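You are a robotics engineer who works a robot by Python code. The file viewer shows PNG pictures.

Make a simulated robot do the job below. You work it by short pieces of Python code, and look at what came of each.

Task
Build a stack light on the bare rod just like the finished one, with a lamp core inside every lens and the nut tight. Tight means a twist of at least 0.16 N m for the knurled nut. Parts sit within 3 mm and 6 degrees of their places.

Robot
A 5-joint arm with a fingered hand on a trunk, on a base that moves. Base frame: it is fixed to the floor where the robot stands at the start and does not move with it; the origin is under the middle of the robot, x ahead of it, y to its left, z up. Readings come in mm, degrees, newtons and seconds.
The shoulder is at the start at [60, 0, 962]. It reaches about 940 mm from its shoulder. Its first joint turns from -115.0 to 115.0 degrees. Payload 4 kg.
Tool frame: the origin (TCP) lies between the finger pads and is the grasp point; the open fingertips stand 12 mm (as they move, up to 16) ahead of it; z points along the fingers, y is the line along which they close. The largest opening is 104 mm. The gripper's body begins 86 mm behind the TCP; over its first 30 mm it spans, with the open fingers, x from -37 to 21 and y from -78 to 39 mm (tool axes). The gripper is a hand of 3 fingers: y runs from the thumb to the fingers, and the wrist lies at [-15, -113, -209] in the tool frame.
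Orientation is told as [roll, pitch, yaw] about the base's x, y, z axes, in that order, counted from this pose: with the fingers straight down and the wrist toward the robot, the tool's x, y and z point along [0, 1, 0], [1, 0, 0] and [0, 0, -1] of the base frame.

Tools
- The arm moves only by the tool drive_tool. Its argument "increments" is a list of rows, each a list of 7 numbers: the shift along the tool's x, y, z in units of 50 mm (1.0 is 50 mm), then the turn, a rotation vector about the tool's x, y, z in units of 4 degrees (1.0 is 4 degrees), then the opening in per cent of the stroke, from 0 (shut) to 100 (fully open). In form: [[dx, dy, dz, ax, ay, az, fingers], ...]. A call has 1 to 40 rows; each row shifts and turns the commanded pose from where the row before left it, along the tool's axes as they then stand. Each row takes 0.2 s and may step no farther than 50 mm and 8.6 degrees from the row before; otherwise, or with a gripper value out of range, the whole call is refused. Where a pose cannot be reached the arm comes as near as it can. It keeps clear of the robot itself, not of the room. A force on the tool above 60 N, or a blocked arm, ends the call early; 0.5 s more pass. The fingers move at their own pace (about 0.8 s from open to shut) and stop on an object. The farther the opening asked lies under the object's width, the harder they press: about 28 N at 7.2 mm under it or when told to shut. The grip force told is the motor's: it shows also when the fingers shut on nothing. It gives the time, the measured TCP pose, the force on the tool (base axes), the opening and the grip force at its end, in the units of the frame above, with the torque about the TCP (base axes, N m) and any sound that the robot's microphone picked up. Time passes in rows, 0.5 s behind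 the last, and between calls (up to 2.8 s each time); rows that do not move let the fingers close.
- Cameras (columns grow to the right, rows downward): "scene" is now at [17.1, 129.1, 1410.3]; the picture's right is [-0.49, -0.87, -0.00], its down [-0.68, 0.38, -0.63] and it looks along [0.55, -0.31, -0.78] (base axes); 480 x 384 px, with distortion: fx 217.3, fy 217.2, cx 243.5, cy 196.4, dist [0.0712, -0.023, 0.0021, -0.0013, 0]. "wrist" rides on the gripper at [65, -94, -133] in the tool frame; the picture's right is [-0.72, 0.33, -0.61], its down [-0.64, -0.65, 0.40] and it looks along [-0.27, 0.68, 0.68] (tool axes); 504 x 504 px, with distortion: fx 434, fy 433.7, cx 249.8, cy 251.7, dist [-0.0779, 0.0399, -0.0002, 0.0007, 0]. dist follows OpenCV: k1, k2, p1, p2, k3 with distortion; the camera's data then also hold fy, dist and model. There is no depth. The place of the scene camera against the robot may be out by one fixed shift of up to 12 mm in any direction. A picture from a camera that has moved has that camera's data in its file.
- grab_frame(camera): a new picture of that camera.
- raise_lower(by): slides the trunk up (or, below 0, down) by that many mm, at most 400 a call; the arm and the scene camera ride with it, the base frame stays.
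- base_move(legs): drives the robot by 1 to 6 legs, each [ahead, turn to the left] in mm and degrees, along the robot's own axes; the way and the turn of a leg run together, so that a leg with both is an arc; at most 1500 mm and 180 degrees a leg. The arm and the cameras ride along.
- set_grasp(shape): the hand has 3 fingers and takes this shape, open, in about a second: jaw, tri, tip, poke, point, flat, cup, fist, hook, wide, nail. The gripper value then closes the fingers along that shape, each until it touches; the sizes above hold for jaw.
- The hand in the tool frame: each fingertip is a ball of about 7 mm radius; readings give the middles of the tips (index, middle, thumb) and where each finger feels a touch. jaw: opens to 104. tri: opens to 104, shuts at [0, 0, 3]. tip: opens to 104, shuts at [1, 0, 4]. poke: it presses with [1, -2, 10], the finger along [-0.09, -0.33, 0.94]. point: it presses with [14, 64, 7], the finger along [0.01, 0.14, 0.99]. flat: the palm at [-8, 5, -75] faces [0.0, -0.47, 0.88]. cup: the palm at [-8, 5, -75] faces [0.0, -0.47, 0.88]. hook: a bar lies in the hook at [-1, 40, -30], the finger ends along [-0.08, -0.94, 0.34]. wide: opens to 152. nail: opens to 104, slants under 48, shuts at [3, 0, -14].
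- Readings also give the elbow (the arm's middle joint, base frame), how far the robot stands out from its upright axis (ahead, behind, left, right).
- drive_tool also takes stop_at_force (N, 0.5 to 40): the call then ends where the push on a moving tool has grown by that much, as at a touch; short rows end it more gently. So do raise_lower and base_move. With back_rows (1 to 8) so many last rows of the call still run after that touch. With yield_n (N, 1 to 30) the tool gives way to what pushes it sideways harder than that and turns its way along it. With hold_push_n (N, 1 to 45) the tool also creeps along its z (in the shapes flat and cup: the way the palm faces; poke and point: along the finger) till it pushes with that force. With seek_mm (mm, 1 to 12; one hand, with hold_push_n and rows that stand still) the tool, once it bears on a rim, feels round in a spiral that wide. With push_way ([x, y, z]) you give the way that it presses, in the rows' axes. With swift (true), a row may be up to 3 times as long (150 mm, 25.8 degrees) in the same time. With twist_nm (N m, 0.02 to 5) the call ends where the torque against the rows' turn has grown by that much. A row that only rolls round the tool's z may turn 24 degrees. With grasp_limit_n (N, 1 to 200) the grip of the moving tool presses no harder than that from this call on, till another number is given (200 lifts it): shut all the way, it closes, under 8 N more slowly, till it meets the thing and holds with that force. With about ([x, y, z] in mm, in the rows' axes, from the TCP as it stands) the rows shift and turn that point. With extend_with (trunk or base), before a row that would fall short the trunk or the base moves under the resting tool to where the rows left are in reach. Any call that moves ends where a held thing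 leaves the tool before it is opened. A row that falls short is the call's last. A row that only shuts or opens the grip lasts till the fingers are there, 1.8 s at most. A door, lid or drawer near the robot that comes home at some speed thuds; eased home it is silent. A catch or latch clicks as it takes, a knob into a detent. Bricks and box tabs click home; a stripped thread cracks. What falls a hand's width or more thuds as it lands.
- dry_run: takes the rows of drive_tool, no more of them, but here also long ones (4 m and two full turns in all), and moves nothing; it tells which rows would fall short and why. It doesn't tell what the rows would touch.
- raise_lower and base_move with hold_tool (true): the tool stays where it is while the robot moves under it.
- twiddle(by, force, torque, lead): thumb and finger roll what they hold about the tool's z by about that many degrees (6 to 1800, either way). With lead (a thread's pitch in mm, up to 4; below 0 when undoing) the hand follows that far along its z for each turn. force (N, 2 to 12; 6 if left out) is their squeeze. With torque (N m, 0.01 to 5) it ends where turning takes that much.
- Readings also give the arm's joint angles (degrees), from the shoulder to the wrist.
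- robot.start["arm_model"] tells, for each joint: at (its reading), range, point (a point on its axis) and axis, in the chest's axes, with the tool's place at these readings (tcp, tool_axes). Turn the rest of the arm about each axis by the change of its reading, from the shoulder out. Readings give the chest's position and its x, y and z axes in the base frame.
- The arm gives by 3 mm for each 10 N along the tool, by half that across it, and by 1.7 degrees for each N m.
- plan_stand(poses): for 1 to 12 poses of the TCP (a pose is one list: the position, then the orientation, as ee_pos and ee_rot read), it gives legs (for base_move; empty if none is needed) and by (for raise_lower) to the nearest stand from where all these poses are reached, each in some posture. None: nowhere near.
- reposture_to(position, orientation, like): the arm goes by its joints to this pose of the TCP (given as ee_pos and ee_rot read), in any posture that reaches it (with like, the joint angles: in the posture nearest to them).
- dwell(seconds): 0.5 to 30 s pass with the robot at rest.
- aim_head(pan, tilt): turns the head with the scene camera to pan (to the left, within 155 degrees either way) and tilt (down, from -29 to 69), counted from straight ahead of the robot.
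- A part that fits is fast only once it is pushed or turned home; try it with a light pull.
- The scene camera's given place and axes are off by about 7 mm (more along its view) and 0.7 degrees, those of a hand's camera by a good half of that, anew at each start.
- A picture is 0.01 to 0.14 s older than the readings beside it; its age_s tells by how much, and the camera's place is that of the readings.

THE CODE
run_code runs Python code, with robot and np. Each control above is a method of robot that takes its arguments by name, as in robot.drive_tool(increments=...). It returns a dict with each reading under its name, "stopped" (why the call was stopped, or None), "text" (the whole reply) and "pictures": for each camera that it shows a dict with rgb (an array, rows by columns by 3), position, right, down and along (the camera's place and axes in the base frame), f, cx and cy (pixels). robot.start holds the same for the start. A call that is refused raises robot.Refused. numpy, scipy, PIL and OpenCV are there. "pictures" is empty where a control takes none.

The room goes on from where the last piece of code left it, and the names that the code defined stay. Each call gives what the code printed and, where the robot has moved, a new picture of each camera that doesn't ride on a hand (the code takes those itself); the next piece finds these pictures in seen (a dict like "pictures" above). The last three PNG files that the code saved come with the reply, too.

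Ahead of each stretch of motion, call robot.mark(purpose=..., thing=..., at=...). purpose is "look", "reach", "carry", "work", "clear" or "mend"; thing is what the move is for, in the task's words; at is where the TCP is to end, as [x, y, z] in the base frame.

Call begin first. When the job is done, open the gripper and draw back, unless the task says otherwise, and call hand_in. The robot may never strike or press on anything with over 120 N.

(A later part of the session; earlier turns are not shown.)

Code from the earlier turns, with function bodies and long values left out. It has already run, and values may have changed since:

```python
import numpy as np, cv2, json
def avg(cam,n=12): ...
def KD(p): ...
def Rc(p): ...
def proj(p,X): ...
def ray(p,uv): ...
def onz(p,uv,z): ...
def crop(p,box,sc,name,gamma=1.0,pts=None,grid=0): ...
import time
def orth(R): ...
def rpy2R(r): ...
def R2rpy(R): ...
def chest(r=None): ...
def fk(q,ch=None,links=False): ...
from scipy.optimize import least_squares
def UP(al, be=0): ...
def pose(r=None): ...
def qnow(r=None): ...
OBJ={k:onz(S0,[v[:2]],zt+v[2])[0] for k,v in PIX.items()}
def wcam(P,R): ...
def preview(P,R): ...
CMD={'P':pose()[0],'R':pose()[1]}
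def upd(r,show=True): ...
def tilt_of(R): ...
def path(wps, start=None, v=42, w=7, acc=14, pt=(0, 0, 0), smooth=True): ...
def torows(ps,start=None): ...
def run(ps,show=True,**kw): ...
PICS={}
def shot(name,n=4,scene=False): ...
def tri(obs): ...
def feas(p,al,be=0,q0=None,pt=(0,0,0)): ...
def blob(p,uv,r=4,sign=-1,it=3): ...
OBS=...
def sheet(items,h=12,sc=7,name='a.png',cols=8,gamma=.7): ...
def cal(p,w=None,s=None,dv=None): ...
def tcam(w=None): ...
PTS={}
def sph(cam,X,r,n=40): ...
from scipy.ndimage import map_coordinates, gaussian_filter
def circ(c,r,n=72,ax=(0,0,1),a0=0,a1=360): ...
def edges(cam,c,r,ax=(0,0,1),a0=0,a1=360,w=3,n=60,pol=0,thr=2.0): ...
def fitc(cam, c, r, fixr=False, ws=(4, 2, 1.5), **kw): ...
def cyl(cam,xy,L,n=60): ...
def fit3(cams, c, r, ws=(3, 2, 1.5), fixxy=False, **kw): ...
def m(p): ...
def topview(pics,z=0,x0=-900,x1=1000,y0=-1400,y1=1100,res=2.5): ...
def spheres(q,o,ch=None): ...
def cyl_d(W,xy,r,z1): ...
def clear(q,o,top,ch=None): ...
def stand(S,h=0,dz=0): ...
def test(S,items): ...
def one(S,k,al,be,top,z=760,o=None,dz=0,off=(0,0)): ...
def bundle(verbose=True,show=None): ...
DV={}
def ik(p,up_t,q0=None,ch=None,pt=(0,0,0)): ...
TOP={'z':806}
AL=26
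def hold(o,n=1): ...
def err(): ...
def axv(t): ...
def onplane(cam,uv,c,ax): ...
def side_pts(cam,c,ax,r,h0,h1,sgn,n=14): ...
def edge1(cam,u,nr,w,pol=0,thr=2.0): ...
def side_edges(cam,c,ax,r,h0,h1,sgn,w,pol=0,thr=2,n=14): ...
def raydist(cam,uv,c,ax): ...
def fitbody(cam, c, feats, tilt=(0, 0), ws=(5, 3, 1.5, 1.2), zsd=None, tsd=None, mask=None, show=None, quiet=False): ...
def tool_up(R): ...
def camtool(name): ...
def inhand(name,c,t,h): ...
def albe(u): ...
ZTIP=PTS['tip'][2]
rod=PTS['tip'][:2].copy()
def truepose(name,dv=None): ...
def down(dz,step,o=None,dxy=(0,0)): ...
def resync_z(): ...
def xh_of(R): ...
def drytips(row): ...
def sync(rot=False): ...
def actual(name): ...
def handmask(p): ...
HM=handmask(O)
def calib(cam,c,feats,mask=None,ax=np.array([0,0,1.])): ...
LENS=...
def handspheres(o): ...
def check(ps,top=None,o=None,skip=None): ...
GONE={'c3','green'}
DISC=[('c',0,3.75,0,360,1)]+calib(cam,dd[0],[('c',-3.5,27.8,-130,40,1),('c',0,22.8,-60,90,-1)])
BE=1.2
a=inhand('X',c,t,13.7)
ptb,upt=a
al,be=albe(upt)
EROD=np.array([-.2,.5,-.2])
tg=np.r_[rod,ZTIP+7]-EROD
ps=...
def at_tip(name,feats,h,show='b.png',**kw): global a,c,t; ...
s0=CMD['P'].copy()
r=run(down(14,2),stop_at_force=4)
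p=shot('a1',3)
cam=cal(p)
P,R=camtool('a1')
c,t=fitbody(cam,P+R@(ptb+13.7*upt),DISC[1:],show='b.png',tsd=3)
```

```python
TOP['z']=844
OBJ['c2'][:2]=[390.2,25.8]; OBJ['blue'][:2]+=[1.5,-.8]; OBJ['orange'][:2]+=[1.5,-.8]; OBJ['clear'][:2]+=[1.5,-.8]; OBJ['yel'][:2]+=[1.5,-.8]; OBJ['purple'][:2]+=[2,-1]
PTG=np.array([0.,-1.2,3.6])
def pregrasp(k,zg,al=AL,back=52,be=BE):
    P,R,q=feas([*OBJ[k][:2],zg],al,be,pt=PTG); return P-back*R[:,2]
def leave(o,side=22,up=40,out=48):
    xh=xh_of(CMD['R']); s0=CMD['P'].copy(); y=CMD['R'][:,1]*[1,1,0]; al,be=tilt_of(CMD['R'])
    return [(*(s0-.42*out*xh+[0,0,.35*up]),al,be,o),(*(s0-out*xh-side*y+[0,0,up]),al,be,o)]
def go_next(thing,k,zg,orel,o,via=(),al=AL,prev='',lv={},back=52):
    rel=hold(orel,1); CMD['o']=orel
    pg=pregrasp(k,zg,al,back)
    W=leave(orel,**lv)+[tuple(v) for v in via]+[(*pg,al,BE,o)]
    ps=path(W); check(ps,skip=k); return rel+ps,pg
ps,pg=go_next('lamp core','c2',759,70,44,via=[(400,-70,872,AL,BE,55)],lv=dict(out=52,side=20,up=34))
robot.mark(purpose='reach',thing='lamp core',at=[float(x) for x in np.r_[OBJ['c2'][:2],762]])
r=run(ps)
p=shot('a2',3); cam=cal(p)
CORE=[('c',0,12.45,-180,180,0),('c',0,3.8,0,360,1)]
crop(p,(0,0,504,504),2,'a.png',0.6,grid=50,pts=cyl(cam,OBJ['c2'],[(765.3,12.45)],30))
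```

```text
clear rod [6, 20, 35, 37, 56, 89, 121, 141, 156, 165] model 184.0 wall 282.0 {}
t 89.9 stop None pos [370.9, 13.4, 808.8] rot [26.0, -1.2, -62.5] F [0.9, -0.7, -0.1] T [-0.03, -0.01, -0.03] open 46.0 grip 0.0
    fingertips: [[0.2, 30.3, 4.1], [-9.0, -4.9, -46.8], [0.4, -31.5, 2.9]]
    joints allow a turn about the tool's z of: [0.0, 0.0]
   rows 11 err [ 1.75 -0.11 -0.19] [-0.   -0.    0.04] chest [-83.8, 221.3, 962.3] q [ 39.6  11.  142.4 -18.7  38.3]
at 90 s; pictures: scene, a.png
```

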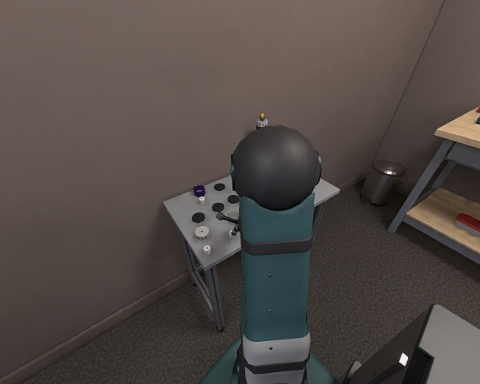

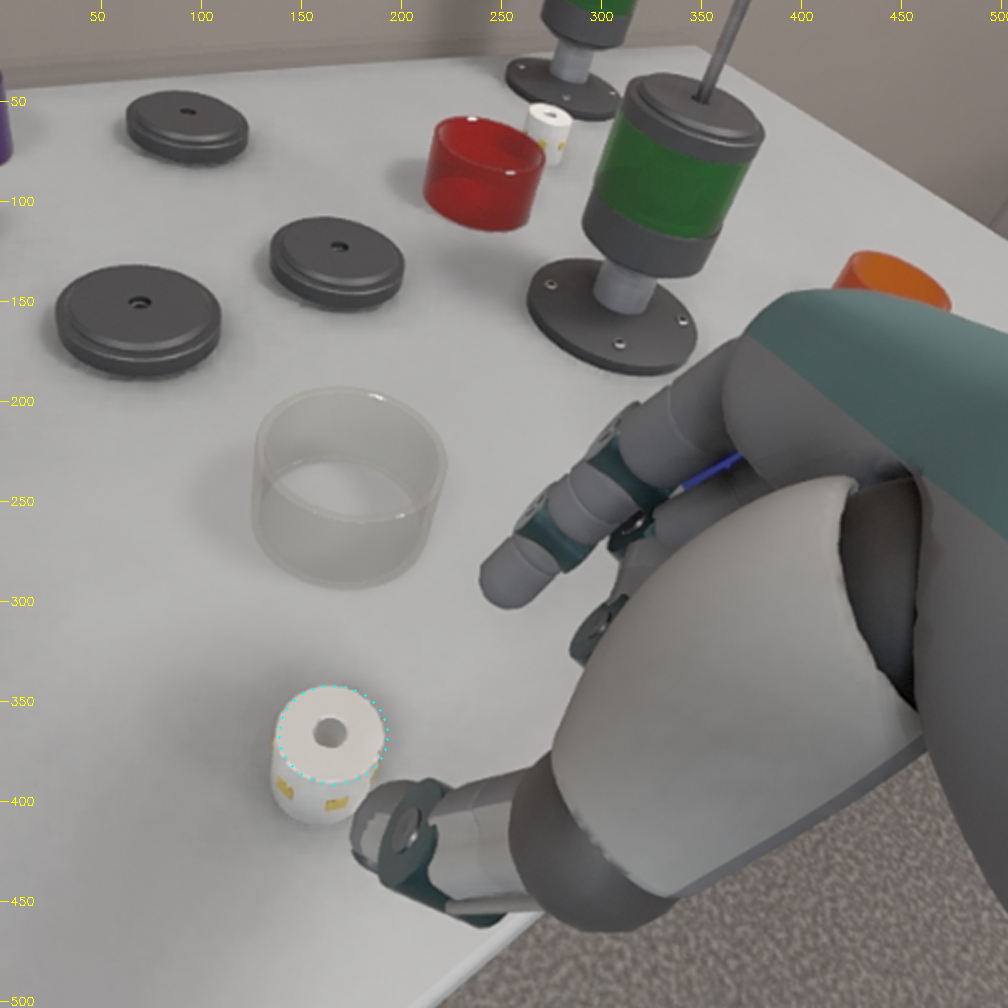

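```python
def grasp(name,cxy,zg,o,al=AL,be=BE,lim=14,v=18):
    e=camtool(name)[0]-CMD['P']; ez=(actual(name)-CMD['P'])[2]*.5
    ps=path([(cxy[0]-e[0],cxy[1]-e[1],zg-ez,al,be,o,v)],pt=PTG,acc=9)
    return run(ps+[(ps[-1][0],ps[-1][1],o),(ps[-1][0],ps[-1][1],0)],grasp_limit_n=lim)
h=fitc(cam,onz(cam,[(164.5,366)],765.3)[0],3.8,pol=1,ws=(2,1.5)); print(h)
r=grasp('a2',h[0],756.5,44)
p=shot('a3',3); cam=cal(p); P,R=camtool('a3')
CORE=[('c',0,12.45,-180,60,0),('c',0,3.8,0,360,1),('s',12.45,-22,-6,-1,0)]
c,t=fitbody(cam,P+R@PTG+[0,0,9],CORE,ws=(9,5,3,1.5,1.2),show='b.png',zsd=1); a=inhand('a3',c,t,25); print(a[0],albe(a[1]),xh_of(R)@(c-P))
```

```text
(array([390.81,  26.52, 765.3 ]), np.float64(3.8152176774717996), np.float64(0.07340200914029094), 60)
t 93.2 stop None pos [389.5, 25.5, 759.9] rot [26.1, -1.1, -60.0] F [0.3, -0.4, -0.6] T [0.04, -0.02, 0.0] open 19.2 grip 13.8
    mean force: [0.12, -0.08, 0.0]
    fingertips: [[0.4, 14.5, 4.7], [-9.2, -3.2, -53.5], [0.5, -19.7, 2.2]]
    touch: [[0.8, 10.1, 4.3], -, [0.6, -13.4, 2.2]]
    joints allow a turn about the tool's z of: [0.0, 0.0]
   rows 7 err [-0.68  1.09 -0.05] [ 0.14 -0.04 -0.  ] chest [-83.9, 221.3, 962.3] q [ 37.   21.6 139.9 -26.5  38.5]
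fit c [390.45  27.98 767.25] tilt [-0.8   0.46] sd [0.11 0.17 0.3  0.29 0.28] n [71, 29, 13] res 0.078
[-7.55 -3.4  17.51] (np.float64(25.696451179475254), np.float64(0.17916439408066243)) 0.7420105257077181
at 93 s; pictures: scene, b.png
```

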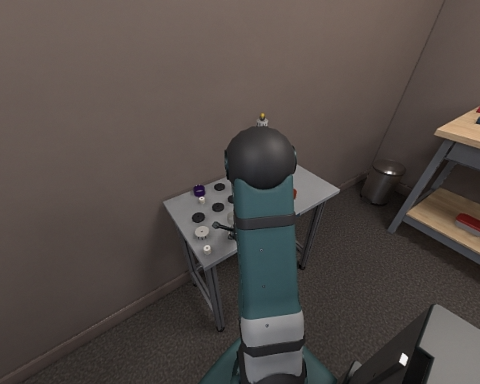

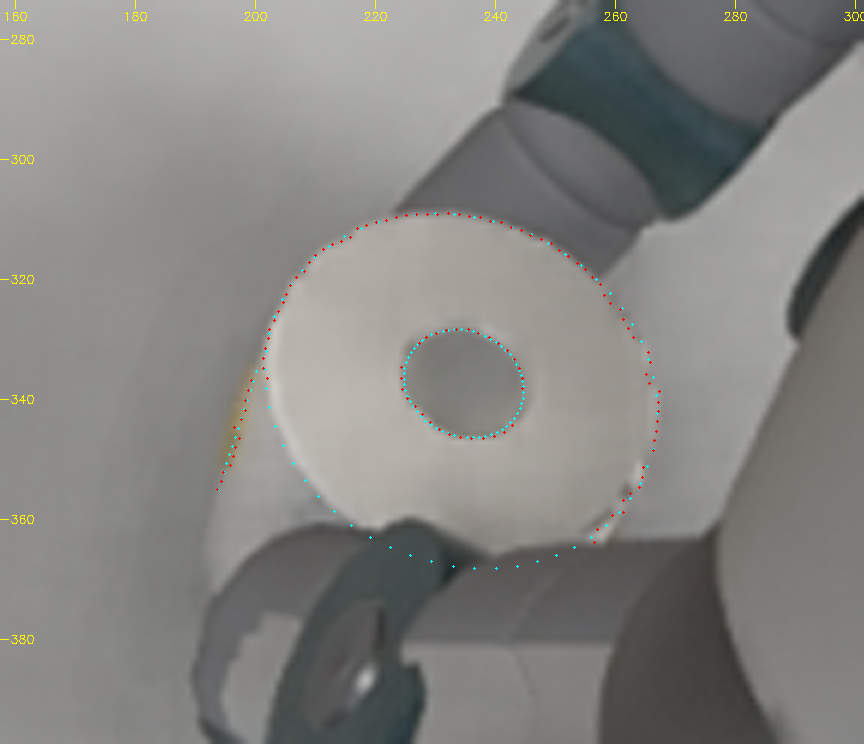

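```python
def refit_table(name,feats,h,ztop,**kw):
    global c,t,a,ptb,upt,al,be
    cam=cal(PICS[name]); P,R=camtool(name); c0=P+R@PTG; c0[2]=ztop+(P-actual(name))[2]
    c,t=fitbody(cam,c0,feats,ws=(9,5,3,1.5,1.2),zsd=.12,tsd=.3,**kw); a=inhand(name,c,t,h); ptb,upt=a; al,be=albe(upt)
    print('in hand',ptb,round(al,1),round(be,1),'xh',round(xh_of(R)@(c-P),1))
refit_table('a3',CORE,25,765.6)
def carry(thing,via,hz=7,zfin=860,o=30,lift=45):
    s0=CMD['P']+CMD['R']@ptb; tg=np.r_[rod,ZTIP+hz]-EROD
    v=np.array(via[-1][:2])-tg[:2]; v/=np.linalg.norm(v)
    u=np.array(via[0][:2])-s0[:2]; u/=np.linalg.norm(u)
    ps=path([(*(s0[:2]+4*u),s0[2]+lift,al,be,0)]+[(*x,al,be,0) for x in via]+[(*(tg[:2]+9*v),tg[2]+10,al,be,0),(*tg,al,be,0)],pt=ptb,acc=12)
    check(ps,o=o)
    robot.mark(purpose='carry',thing=thing,at=[*map(float,rod),float(zfin)])
    return ps
GONE.add('c2')
ps=carry('lamp core',[(440,-70,950),(474,-150,ZTIP+10)],zfin=862)
r=run(ps)
off=at_tip('a4',CORE,25,zsd=.25)
```

```text
fit c [390.79  27.5  766.46] tilt [-0.57  0.28] sd [0.05 0.07 0.11 0.2  0.21] n [71, 29, 13] res 0.092
in hand [-7.89 -2.94 18.23] 25.8 0.4 xh 0.8
clear rod [166, 164, 159, 150, 143, 118, 94, 71, 52, 47, 32, 24, 28, 20] model 190.0 wall 276.0 {'clear': 22}
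t 96.5 stop None pos [494.4, -206.2, 1078.9] rot [25.9, -0.5, -72.7] F [0.5, -0.5, -0.2] T [0.02, 0.0, -0.02] open 18.9 grip 14.4
    fingertips: [[0.4, 14.5, 4.7], [-8.9, -1.9, -59.1], [1.3, -18.3, 2.3]]
    touch: [[1.4, 10.2, 3.8], -, [1.3, -13.6, 3.3]]
    joints allow a turn about the tool's z of: [0.0, 0.0]
   rows 14 err [1.77 1.69 0.32] [-0.02 -0.11  0.13] chest [-83.9, 221.3, 962.3] q [49.6 23.3 72.8 39.5 38.6]
fit c [ 496.13 -204.4  1084.24] tilt [-1.93 -1.73] sd [0.05 0.13 0.2  0.26 0.31] n [62, 31, 12] res 0.073
in hand [-6.36 -3.35 18.58] [23.5  1.5] bottom-tip [3.95 1.43 7.82] cam only [4.57 0.83 7.76]
at 96 s; pictures: scene, b.png, a.png
```

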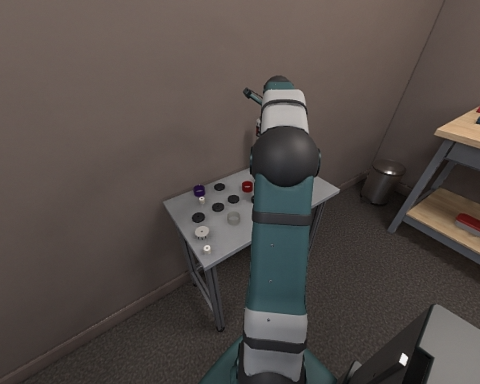

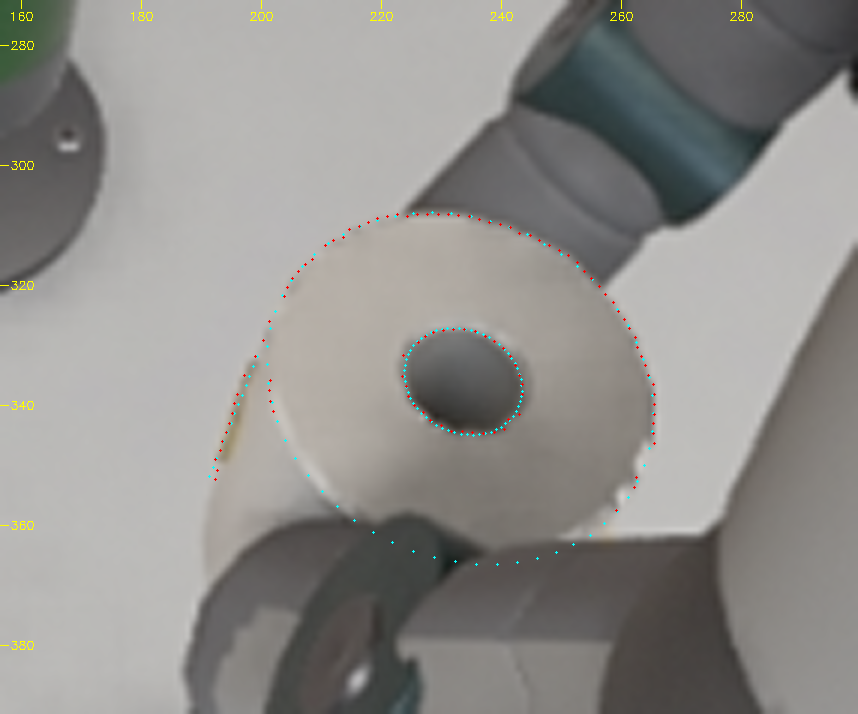

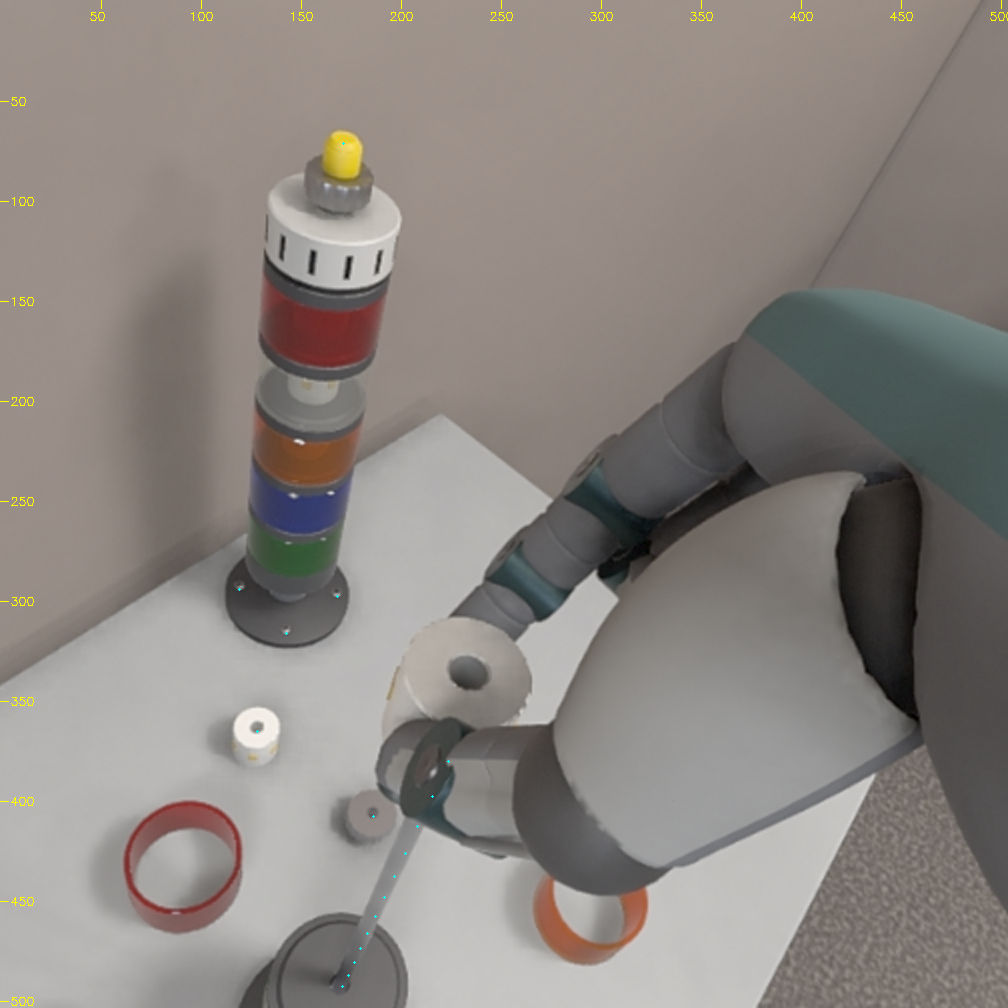

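```python
def track(ref,new,X,n=None,h=8,srch=6):
    # find the point X in view new with a patch warped from view ref
    X=np.array(X,float); n=np.array([0,0,1.]) if n is None else n
    u0=proj(new,X)[0]
    if not(h+srch<u0[0]<503-h-srch and h+srch<u0[1]<503-h-srch): return None
    g=np.stack(np.meshgrid(np.arange(-h,h+.1,1.),np.arange(-h,h+.1,1.)),-1).reshape(-1,2)
    ur=proj(ref,onplane(new,u0+g,X,n))
    if ur.min()<1 or ur.max()>502: return None
    T=np.stack([map_coordinates(ref['rgb'][...,k],[ur[:,1],ur[:,0]],order=1) for k in range(3)],-1); T=T-T.mean(0); T/=np.linalg.norm(T)
    def sc(d):
        uu=u0+g+d; V=np.stack([map_coordinates(new['rgb'][...,k],[uu[:,1],uu[:,0]],order=1) for k in range(3)],-1); V=V-V.mean(0); return -(V*T).sum()/np.linalg.norm(V)
    best=min(((sc(np.array([i,j])),i,j) for i in range(-srch,srch+1) for j in range(-srch,srch+1)))
    from scipy.optimize import minimize
    s=minimize(sc,np.array(best[1:],float),method='Nelder-Mead',options=dict(xatol=.01,fatol=1e-6,initial_simplex=np.array(best[1:],float)+np.array([[0,0],[.5,0],[0,.5]])))
    return (u0+s.x,-s.fun)
def rodedges(cam,z0,z1,w=3.5):
    return [side_edges(cam,np.r_[rod,0],np.array([0,0,1.]),RR,z0,z1,sg,w,0,4,n=24) for sg in(1,-1)]
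RR=2.95
Iref=cal(PICS['I'],dv=DV['I'])
# points on the finished light's cap, from view I
def oncyl(cam,uv,xy,r):
    d=ray(cam,[uv])[0];o=cam['position'];a=d[:2]@d[:2];b=2*d[:2]@(o[:2]-xy);cc=(o[:2]-xy)@(o[:2]-xy)-r*r
    return o+d*(-b-np.sqrt(b*b-4*a*cc))/(2*a)
for i,uv in enumerate([(105.3,118.5),(120,125),(138,127),(153.3,124)]):
    uv=blob(Iref,uv,7); PTS[f'sl{i}']=oncyl(Iref,uv,PTS['my'][:2],28.5); OBS[f'sl{i}']={'I':uv}
def normal(k):
    if k[:2]=='sl': n=np.r_[PTS[k][:2]-PTS['my'][:2],0]; return n/np.linalg.norm(n)
    if k=='my': n=Iref['position']-PTS[k]; return n/np.linalg.norm(n)
FE=['my','ms1','ms2','ms3','c5','corner','sl0','sl1','sl2','sl3']
def feats_in(name,ref='I',keys=None,thr=.9):
    rf=cal(PICS[ref],dv=DV[ref]); new=cal(PICS[name],dv=DV.get(name)); out={}
    for k in keys or FE:
        X=PTS[k]; n=normal(k)
        if ref in OBS[k]: X=onplane(rf,[OBS[k][ref]],X,np.array([0,0,1.]) if n is None else n)[0]
        t_=track(rf,new,X,n,h=5 if k[:2]=='ms' else 8)
        if t_ and t_[1]>thr: out[k]=tuple(t_[0])
    return out
for nm in ('J','K','L','P','Y','Z','a4'):
    f=feats_in(nm); print(nm,list(f))
    for k,uv in f.items(): OBS[k][nm]=uv
for nm,uv in (('K',(244,331)),('L',(308,213.5)),('P',(220,388.3)),('Z',(237,334.3))): OBS['tip'][nm]=uv
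sheet([(nm,PICS[nm],OBS['tip'][nm]) for nm in OBS['tip']],cols=4,h=13,sc=10)
```

```text
J ['my', 'ms1', 'ms2', 'ms3', 'c5', 'corner', 'sl0', 'sl1', 'sl2', 'sl3']
K ['ms1', 'ms2', 'ms3', 'c5', 'corner', 'sl0', 'sl1', 'sl2', 'sl3']
L ['ms1', 'ms2', 'ms3', 'c5', 'corner']
P ['my', 'ms1', 'ms2', 'ms3', 'c5', 'corner', 'sl0', 'sl1', 'sl2', 'sl3']
Y ['my', 'ms2', 'ms3', 'c5', 'corner', 'sl0', 'sl1', 'sl2', 'sl3']
Z ['my', 'ms1', 'ms2', 'ms3', 'c5', 'corner', 'sl0', 'sl1', 'sl2', 'sl3']
a4 ['my', 'ms1', 'ms2', 'ms3', 'c5', 'corner', 'sl0', 'sl1', 'sl2', 'sl3']
at 96 s; pictures: a.png
```

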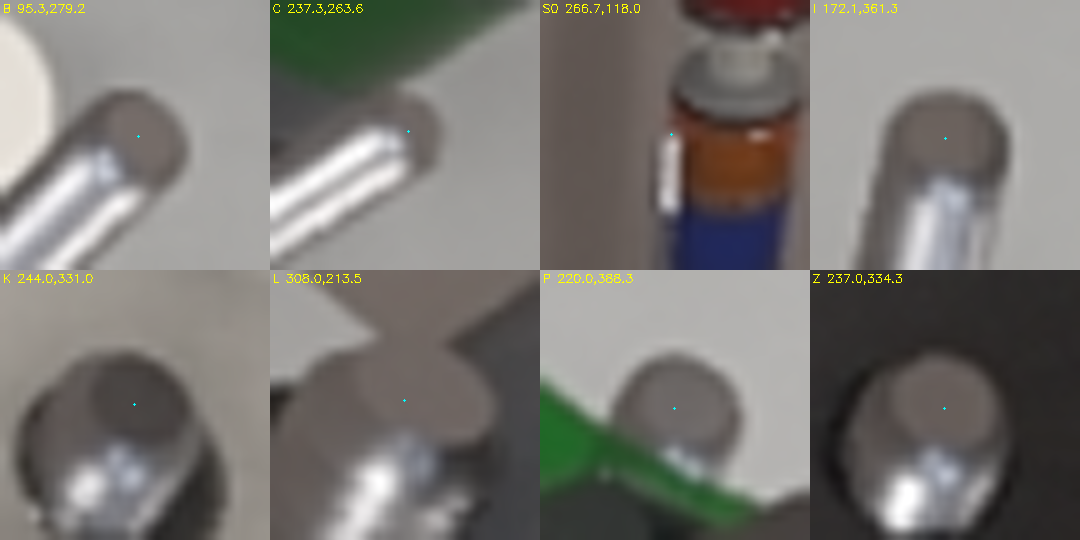

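```python
OBS['tip'].update(K=(244.5,330.5),L=(310,212.4),P=(220.3,387.7),Z=(236.7,333.7),I=(172.1,360.9))
VS=np.array([.8,.8,.8,.1,.1,.1])
t0=time.time(); bundle(show=('c3','tip','seat','d3','my')); print(time.time()-t0)
ZTIP=PTS['tip'][2]; rod=PTS['tip'][:2].copy(); OBJ['rod'][:2]=rod
def pnp(name,zr=(880,985),ref='I',keys=None,extra=()):
    f=feats_in(name,ref,keys); ks=list(f); X=np.array([PTS[k] for k in ks]).reshape(-1,3); U=np.array([f[k] for k in ks]).reshape(-1,2)
    dv0=np.r_[actual(name)-camtool(name)[0],0,0,0]; dv=dv0.copy()
    for it in range(2):
        cam=cal(PICS[name],dv=dv); E=rodedges(cam,*zr,w=6 if it==0 else 2.5) if (zr and it==1) else []
        def fn(d):
            cm=cal(PICS[name],dv=d); r=[(d-dv0)/VS]
            if len(ks): r.append((proj(cm,X)-U).ravel()/.2)
            for e_ in E:
                if len(e_): r.append((np.abs(raydist(cm,e_,np.r_[rod,0],np.array([0,0,1.])))-RR)/.35)
            for Xe,ue in extra: r.append((proj(cm,Xe)[0]-ue)/.3)
            return np.concatenate(r)
        s=least_squares(fn,dv,loss='soft_l1'); dv=s.x
    DV[name]=dv; print('pnp',len(ks),[len(e_) for e_ in E],'dv',dv,'res',np.median(np.abs(s.fun[6:])).round(2)); return dv
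for nm in ('J','Y','a4'):
    d0=DV[nm].copy(); print(nm,d0); pnp(nm)
def rel(name,b_tool):
    P,R=truepose(name); return P+R@b_tool-np.r_[rod,ZTIP]
cam=cal(PICS['a4']); P,R=camtool('a4')
CORE=[('c',0,12.45,-180,60,0),('c',0,3.8,0,360,1)]
c,t=fitbody(cam,P+R@(ptb+25*upt),CORE,zsd=.2,tsd=1); a=inhand('a4',c,t,25); print(a[0],albe(a[1]),rel('a4',a[0]),'true-cmd',truepose('a4')[0]-CMD['P'])
for nm in DV: print(nm,'true-ee',truepose(nm)[0]-PICS[nm]['pose'][0],'true-cam',truepose(nm)[0]-camtool(nm)[0],'true-fk',truepose(nm)[0]-fk(PICS[nm]['q'],chest(PICS[nm]['r']))[0])
```

```text
S0 rms 0.15 worst ms3 0.28 
A rms 0.26 worst corner 0.39 [ 0.24 -0.68  0.58  0.1  -0.01 -0.08]
B rms 0.17 worst ms1 0.43 [-0.17  0.89  0.67  0.03 -0.03  0.03]
F rms 0.14 worst ms3 0.32 [ 0.03  0.19 -0.04  0.02 -0.03  0.  ]
I rms 0.14 worst seat 0.36 [ 0.8  -0.27 -1.56  0.04  0.05 -0.09]
J rms 0.06 worst ms3 0.13 [-0.04 -0.33  0.32 -0.05 -0.09  0.01]
K rms 0.07 worst ms3 0.13 [-0.59 -0.11 -0.28 -0.05 -0.07 -0.03]
L rms 0.19 worst ms1 0.49 [ 1.02 -0.27  0.54  0.01  0.03  0.05]
P rms 0.1 worst corner 0.27 [-0.64  0.57 -1.2   0.04  0.07  0.01]
Y rms 0.13 worst ms2 0.35 [-0.57 -0.13  0.22 -0.01  0.06 -0.04]
Z rms 0.11 worst ms3 0.29 [-0.47  0.35 -0.03  0.    0.04  0.03]
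a4 rms 0.11 worst ms3 0.29 [-0.71  0.19 -0.77  0.03  0.02  0.02]
C rms 0.16 worst ms2 0.38 [ 0.36 -0.31  0.38 -0.01 -0.05  0.05]
E rms 0.13 worst seat 0.34 [ 0.11  0.58  0.01 -0.09 -0.01  0.  ]
D rms 0.08 worst rs2 0.17 [-0.17 -0.4   0.18 -0.03 -0.04  0.04]
G rms 0.04 worst c3 0.05 [ 0.99 -0.18  0.35 -0.04  0.02 -0.  ]
tool pt [ 5.7 58.1  3. ] [0.82 0.43]
tool pt [-10.6  58.2   4.1] [-0.82 -0.02]
tool pt [ 6.4 30.4  4.1] [-0.47 -1.8 ]
tool pt [-11.1  29.9   3.7] [-0.52  0.95]
w [-1.41  3.67  3.21 -0.21 -0.16  0.32] [0.55 1.17 1.23 0.08 0.08 0.11]
s [1.16 1.16 0.27 0.42 0.79 0.18] [2.29 2.3  2.45 0.17 0.15 0.14]
d3 [ 569.27 -108.01  753.35] [0.92 1.15 1.69]
c3 [ 475.28 -100.99  763.86] [0.77 1.05 1.61]
tip [ 493.37 -205.78 1050.51] [0.64 1.09 1.37]
my [ 686.35 -372.81 1056.72] [0.95 1.51 1.38]
seat [ 493.26 -205.74  802.27] [0.66 1.1  1.59]
12.125110149383545
J [-0.04 -0.33  0.32 -0.05 -0.09  0.01]
pnp 10 [23, 24] dv [ 0.03 -0.08  0.34 -0.05 -0.12 -0.01] res 0.74
Y [-0.57 -0.13  0.22 -0.01  0.06 -0.04]
pnp 9 [19, 21] dv [-0.9  -0.06  0.16 -0.04  0.08 -0.04] res 0.55
a4 [-0.71  0.19 -0.77  0.03  0.02  0.02]
pnp 10 [24, 17] dv [-1.07  0.62 -0.76 -0.01  0.01  0.02] res 0.71
fit c [ 496.26 -204.99 1083.79] tilt [-1.03 -1.87] sd [0.05 0.11 0.18 0.38 0.28] n [63, 31] res 0.069
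[-6.92 -2.93 18.82] (np.float64(24.33219437292018), np.float64(1.9371675733231002)) [2.31 2.23 7.54] true-cmd [ 1.98  1.09 -0.54]
A true-ee [ 0.03 -1.02  0.36] true-cam [-0.04 -0.65  0.5 ] true-fk [0.2  0.26 0.82]
B true-ee [-0.3   1.11  0.01] true-cam [-0.26  0.79  0.72] true-fk [0.98 0.88 0.35]
C true-ee [ 0.33 -0.38  0.97] true-cam [ 0.4  -0.45  0.5 ] true-fk [0.89 0.75 1.24]
D true-ee [-0.07 -0.54  0.67] true-cam [-0.08 -0.49  0.29] true-fk [0.33 0.83 0.31]
E true-ee [-0.44 -0.47 -0.41] true-cam [0.35 0.68 0.11] true-fk [-1.58  0.23  0.42]
F true-ee [ 0.88 -0.21 -0.35] true-cam [-0.07  0.17 -0.06] true-fk [-1.09 -0.31 -0.78]
G true-ee [0.16 0.62 0.87] true-cam [ 1.11 -0.21  0.4 ] true-fk [-0.75  0.79  1.31]
I true-ee [ 1.61  0.05 -0.11] true-cam [ 0.89 -0.08 -1.66] true-fk [-0.38  0.18 -0.2 ]
J true-ee [ 0.98  0.2  -0.8 ] true-cam [-0.1  -0.38  0.51] true-fk [-1.29 -0.57 -0.46]
K true-ee [0.   0.61 0.88] true-cam [-0.6  -0.32 -0.15] true-fk [-0.89 -0.1  -0.76]
L true-ee [ 0.46 -1.04  2.02] true-cam [ 1.03 -0.22  0.51] true-fk [-0.09 -0.09  1.53]
P true-ee [ 0.78 -0.26  0.86] true-cam [-0.57  0.76 -1.3 ] true-fk [-0.68  0.35 -1.38]
Y true-ee [0.85 0.44 0.59] true-cam [-0.63  0.03  0.16] true-fk [-0.08  0.33 -0.73]
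Z true-ee [ 0.97 -0.07 -0.48] true-cam [-0.4   0.41 -0.06] true-fk [-0.55  0.24 -0.68]
a4 true-ee [ 0.2  -0.59 -0.87] true-cam [-1.03  0.62 -0.75] true-fk [-0.21  0.53  0.22]
at 96 s; pictures: none, as the robot has not moved
```

```python
def down2(dz1,dxy,dz2,step):
    ps=down(dz1,dz1/2+.01,dxy=dxy); C0=(CMD['P'].copy(),CMD['R'].copy()); CMD['P'],CMD['R']=ps[-1][:2]; ps+=down(dz2,step); CMD['P'],CMD['R']=C0; return ps
r=run(down2(3,(-2.4,-1.2),34,4.5),stop_at_force=4)
if r['stopped']: sync()
p=shot('a5',3); cam=cal(p)
crop(p,(140,250,340,450),4,'a.png',0.6,grid=50,pts=proj(cam,[[*rod,ZTIP]]))
```

```text
t 98.8 stop None pos [491.4, -209.1, 1040.9] rot [25.8, -0.6, -72.8] F [-0.3, 1.2, -0.5] T [0.0, -0.01, -0.01] open 18.9 grip 13.9
    fingertips: [[0.4, 14.5, 4.7], [-8.9, -1.9, -59.1], [1.3, -19.1, 2.9]]
    touch: [[1.5, 10.4, 3.8], -, [2.0, -13.6, 3.2]]
    joints allow a turn about the tool's z of: [0.0, 0.0]
   rows 10 err [ 1.17 -0.01 -0.68] [-0.15 -0.04  0.24] chest [-83.8, 221.2, 962.3] q [49.8 23.4 78.5 33.6 38.4]
at 99 s; pictures: scene, a.png
```

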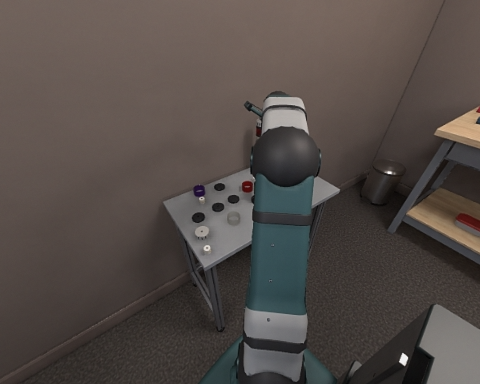

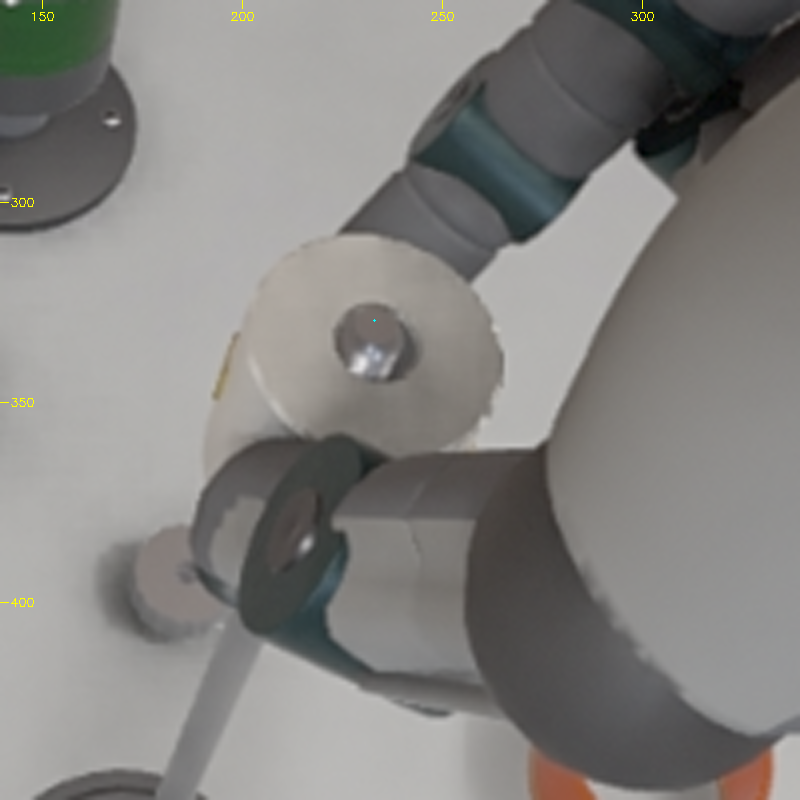

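```python
def slide(zfin,dxy=(.6,.5),gap=6,f=3.5):
    s0=CMD['P'].copy(); al_,be_=tilt_of(CMD['R'])
    r=run(path([(s0[0]+dxy[0],s0[1]+dxy[1],zfin+gap,al_,be_,0)],v=30,acc=10))
    r=run(down(gap+6,2),stop_at_force=f); sync(); print('seated at',pose()[0][2],'expected',zfin)
    return r
r=slide(862)
p=shot('a6',2)
crop(p,(100,230,360,504),3,'b.png',0.6,grid=50)
assert r['stopped'] and abs(pose()[0][2]-862)<3
TOP['z']=868
ps,pg=go_next('blue lens','blue',758,46,76,lv=dict(out=45,side=4,up=18))
robot.mark(purpose='reach',thing='blue lens',at=[float(x) for x in np.r_[OBJ['blue'][:2],762]])
```

```text
t 101.0 stop None pos [491.0, -208.6, 868.3] rot [25.8, -0.6, -72.8] F [-0.1, -0.4, -0.2] T [-0.02, 0.0, -0.03] open 18.9 grip 14.1
    fingertips: [[0.4, 14.5, 4.7], [-8.9, -1.9, -59.1], [1.3, -19.1, 2.9]]
    touch: [[1.6, 10.3, 3.6], -, [1.4, -14.0, 3.2]]
    joints allow a turn about the tool's z of: [0.0, 0.0]
   rows 8 err [ 0.17 -0.01  0.3 ] [-0.15 -0.04  0.17] chest [-83.9, 221.2, 962.3] q [49.8 32.6 93.4  9.5 38.4]
t 102.6 stop stopped in row 6: the force on the tool changed by as much as was asked; the commanded pose now lies on the row's line, as far along as the tool got pos [491.4, -208.2, 862.4] rot [25.9, -0.6, -72.8] F [0.6, -0.1, 0.8] T [0.0, 0.0, 0.01] open 18.9 grip 14.5
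    fingertips: [[1.1, 12.7, 4.2], [-8.9, -1.9, -59.1], [2.3, -18.3, 2.8]]
    touch: [[0.8, 9.1, 4.0], -, [2.5, -14.4, 2.7]]
    joints allow a turn about the tool's z of: [0.0, 0.0]
    stopped in row 6: the force on the tool changed by as much as was asked; the commanded pose now lies on the row's line, as far along as the tool got
   rows 6 err [0.57 0.39 6.4 ] [-0.12 -0.14  0.16] chest [-83.9, 221.3, 962.3] q [49.8 33.2 93.7  8.5 38.4]
seated at 862.4 expected 862
clear rod [-6, 7, 32, 55, 68, 75, 77] model 188.0 wall 285.0 {}
at 103 s; pictures: scene, b.png
```

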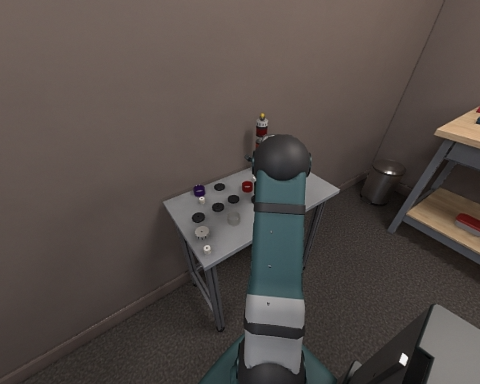

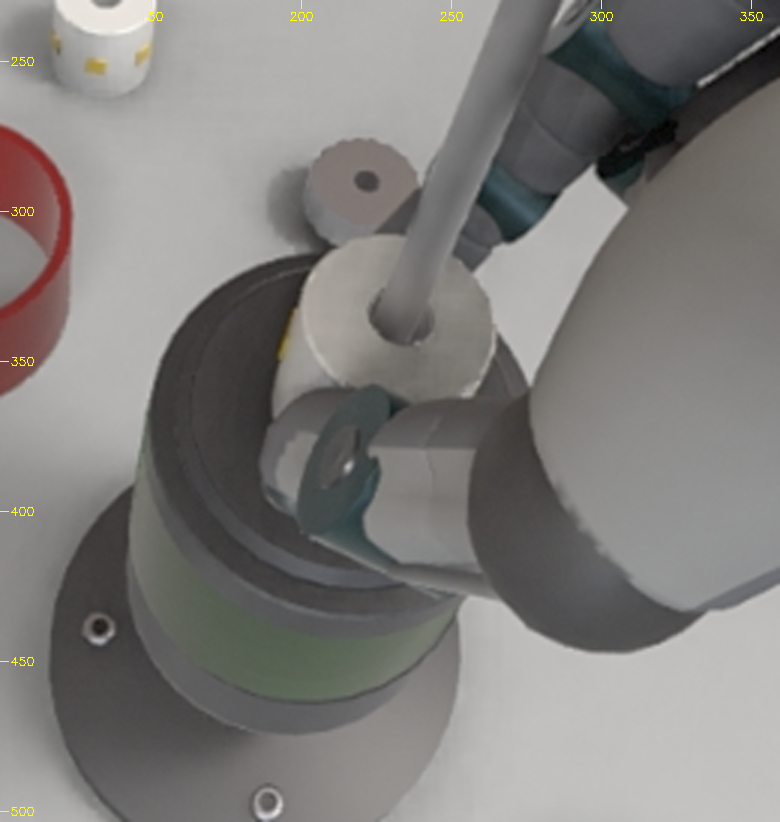

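```python
r=run(ps)
p=shot('a7',3); cam=cal(p)
ZL=773.0
g=fitc(cam,[*OBJ['blue'][:2],ZL],27.7,fixr=True,ws=(8,3,1.5),a0=-150,a1=40,pol=1);print(g)
crop(p,(0,0,504,504),2,'a.png',0.6,grid=50,pts=cyl(cam,g[0],[(ZL,27.7)],40))
```

```text
t 105.5 stop None pos [372.5, -181.4, 808.1] rot [26.3, -1.0, -79.1] F [-0.8, 0.1, -0.1] T [0.02, 0.01, 0.01] open 77.8 grip 0.1
    fingertips: [[0.1, 45.7, 5.0], [-9.8, -2.9, -47.0], [-0.1, -46.8, 2.8]]
    joints allow a turn about the tool's z of: [0.0, 0.0]
   rows 8 err [ 1.56 -1.24  0.11] [ 0.25 -0.26 -0.15] chest [-83.9, 221.4, 962.3] q [ 56.   25.1 119.2  -9.5  38.5]
(array([ 395.65, -174.8 ,  773.  ]), 27.7, np.float64(0.03958655909473485), 60)
at 106 s; pictures: scene, a.png
```

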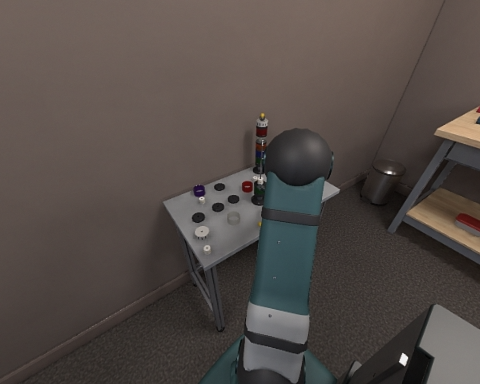

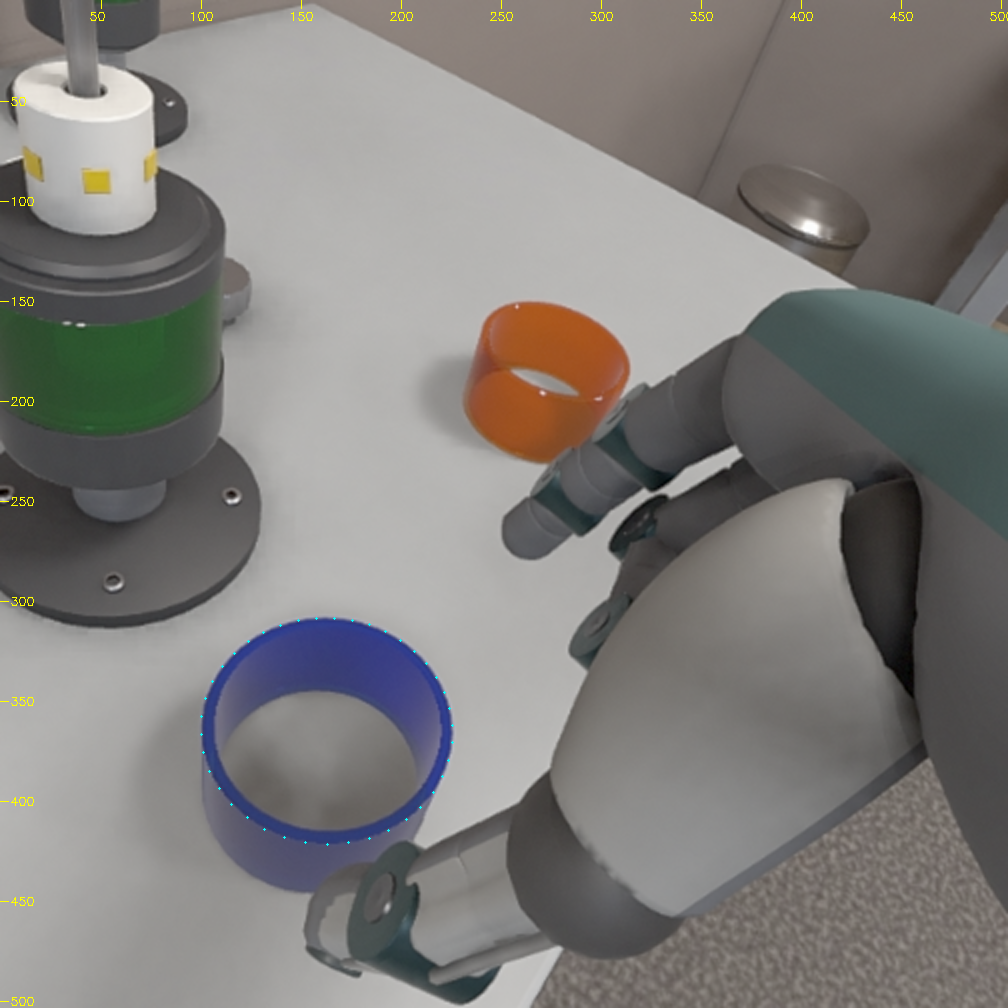

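```python
LENS0=list(LENS)
def rotf(feats,d): return [(f[0],f[1],f[2],f[3]+d,f[4]+d,f[5]) if f[0]=='c' else f for f in feats]
def yaw(): return R2rpy(CMD['R'])[2]
og=fitc(cam,[*OBJ['orange'][:2],ZL],27.7,fixr=True,ws=(6,3,1.5),a0=-150,a1=10,pol=1);print('orange',og); OBJ['orange'][:2]=og[0][:2]
r=grasp('a7',g[0],759,76,lim=11)
p=shot('a8',3)
refit_table('a8',rotf(LENS0,yaw()+42),33,ZL,mask=HM,show='b.png')
```

```text
orange (array([ 422.47, -338.75,  773.  ]), 27.7, np.float64(0.13331352266274799), 60)
t 108.6 stop None pos [394.1, -176.3, 762.9] rot [26.1, -1.0, -77.0] F [-0.2, 0.1, 0.8] T [0.0, 0.0, 0.02] open 48.7 grip 10.7
    mean force: [0.01, 0.1, 0.11]
    fingertips: [[1.0, 32.1, 4.3], [-9.1, -3.2, -52.2], [0.4, -32.4, 3.3]]
    touch: [[0.0, 27.9, 4.2], -, [0.4, -26.8, 2.9]]
    joints allow a turn about the tool's z of: [0.0, 0.0]
   rows 6 err [-0.14 -1.17  0.86] [ 0.22 -0.05 -0.12] chest [-83.9, 221.3, 962.3] q [ 54.   32.7 116.5 -14.3  38.4]
fit c [ 396.82 -175.82  773.68] tilt [0.13 0.35] sd [0.04 0.05 0.08 0.06 0.04] n [89, 40, 56, 13, 11] res 0.058
in hand [-8.6  -0.39 21.74] 26.2 0.7 xh 1.9
at 109 s; pictures: scene, b.png
```

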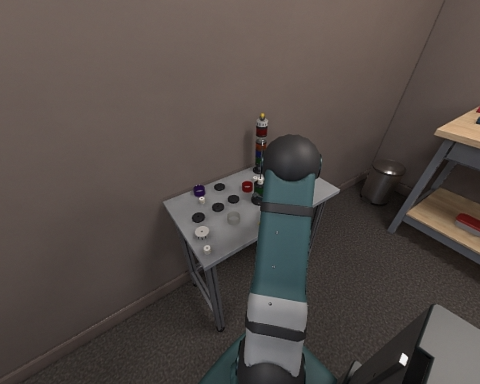

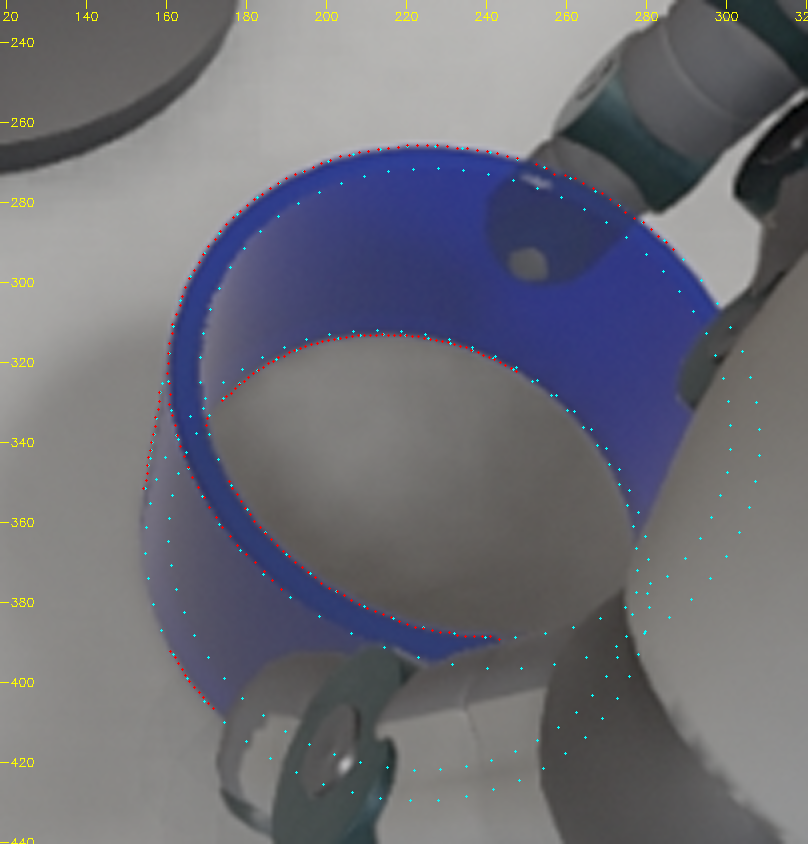

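```python
EROD=np.array([1.0,.2,-.2])
def carry_lens(thing,via,zseat,lift=45):
    s0=CMD['P']+CMD['R']@ptb; tg=np.r_[rod,0]-EROD
    v=np.array(via[-1][:2])-tg[:2]; v/=np.linalg.norm(v)
    u=np.array(via[0][:2])-s0[:2]; u/=np.linalg.norm(u)
    ps=path([(*(s0[:2]+3*u),s0[2]+lift,al,be,0)]+[(*x,al,be,0) for x in via]+[(*(tg[:2]+22*v),ZTIP+17,al,be,0,20),(*(tg[:2]+3*v),ZTIP+2,al,be,0,18),(*tg[:2],ZTIP-30,al,be,0,28),(*tg[:2],zseat+9,al,be,0,32)],pt=ptb,acc=11)
    B=np.array([P+R@ptb for P,R,o in ps]); d=np.linalg.norm(B[:,:2]-rod,axis=1)
    print('lens dist/height',[(int(x),int(z-ZTIP)) for x,z in zip(d,B[:,2]) if x<90 and z>ZTIP-40])
    check(ps,o=50,top=zseat)
    robot.mark(purpose='carry',thing=thing,at=[*map(float,rod),float(zseat+22)])
    return ps
GONE.add('blue')
ps=carry_lens('blue lens',[(412,-176,980),(432,-184,ZTIP+8)],839)
```

```text
lens dist/height [(77, -17), (67, 5), (49, 13), (31, 16), (13, 13), (3, 0), (1, -22)]
clear rod [53, 52, 50, 51, 70, 68, 65, 60, 54, 50, 42, 36, 33, 26, 21, 20, 19, 19, 19, 19, 19, 19] model 181.0 wall 275.0 {}
at 109 s; pictures: none, as the robot has not moved
```

```python
r=run(ps)
def rodxy(name,ztop_core):
    # the core's top on the rod, and the rod's edges, in this picture's own frame
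    cam=cal(PICS[name]); y=yaw()
    cc=fitc(cam,[*rod,ztop_core],12.45,fixr=True,ws=(5,2,1.5),a0=y+50,a1=y+150,pol=-1)
    return cc
def lens_check(name,zseat,lensf=None):
    global c,t,a
    p=shot(name,3); cam=cal(p); P,R=camtool(name); L=rotf(LENS0,yaw()+42)
    c,t=fitbody(cam,P+R@(ptb+33*upt),lensf or [L[0],L[3]],mask=HM,zsd=.3,tsd=.7,ws=(3,2,1.5,1.2)); a=inhand(name,c,t,33); print('in hand',a[0],np.round(albe(a[1]),1))
    E=rodedges(cam,zseat+50,zseat+110,w=7); 
    lat=[np.median(np.abs(raydist(cam,e_,np.r_[rod,0],np.array([0,0,1.])))) for e_ in E]; print('rod edges',np.round(lat,2),[len(e_) for e_ in E])
    b=c-33*axv(t); v=(np.r_[rod,0]-cam['position'])[:2]; v/=np.linalg.norm(v); l=np.array([-v[1],v[0]])
    off=b[:2]+(actual(name)-P)[:2]-rod; print('offset by readings',off,'z',b[2],'lateral: readings',round((b[:2]-rod)@l,2),'picture',round((b[:2]-rod)@l+(lat[0]-lat[1])/2,2),'l',l)
    crop(p,(100,200,360,480),3,'a.png',0.6,grid=50,pts=np.vstack([cyl(cam,rod,[(zseat,28),(zseat+28.6,12.45)],50),proj(cam,[[*rod,z] for z in np.linspace(zseat+30,zseat+130,12)]),proj(cam,circ(c,27.7,50,axv(t)))]))
    return off
off=lens_check('a9',838.6)
```

```text
t 113.4 stop None pos [489.7, -208.0, 871.5] rot [26.2, -0.7, -73.2] F [-0.5, 0.6, 0.3] T [0.01, 0.0, 0.02] open 48.4 grip 11.0
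    fingertips: [[-0.8, 31.6, 4.0], [-8.9, -1.9, -57.4], [0.4, -32.4, 3.3]]
    touch: [[0.1, 27.6, 3.8], -, [1.2, -26.7, 2.3]]
    joints allow a turn about the tool's z of: [0.0, 0.0]
   rows 22 err [-0.91 -1.36  0.2 ] [-0.01 -0.03 -0.12] chest [-83.7, 221.1, 962.3] q [49.8 32.  94.   9.2 38.8]
fit c [ 490.88 -206.4   881.58] tilt [ 0.14 -0.25] sd [0.1  0.12 0.21 0.16 0.13] n [82, 12] res 0.043
in hand [-8.51 -0.22 22.14] [26.1  0.8]
rod edges [3.94 1.62] [24, 24]
offset by readings [-2.12 -1.03] z 848.5804363518685 lateral: readings -2.57 picture -1.41 l [0.94 0.35]
at 113 s; pictures: scene, a.png
```

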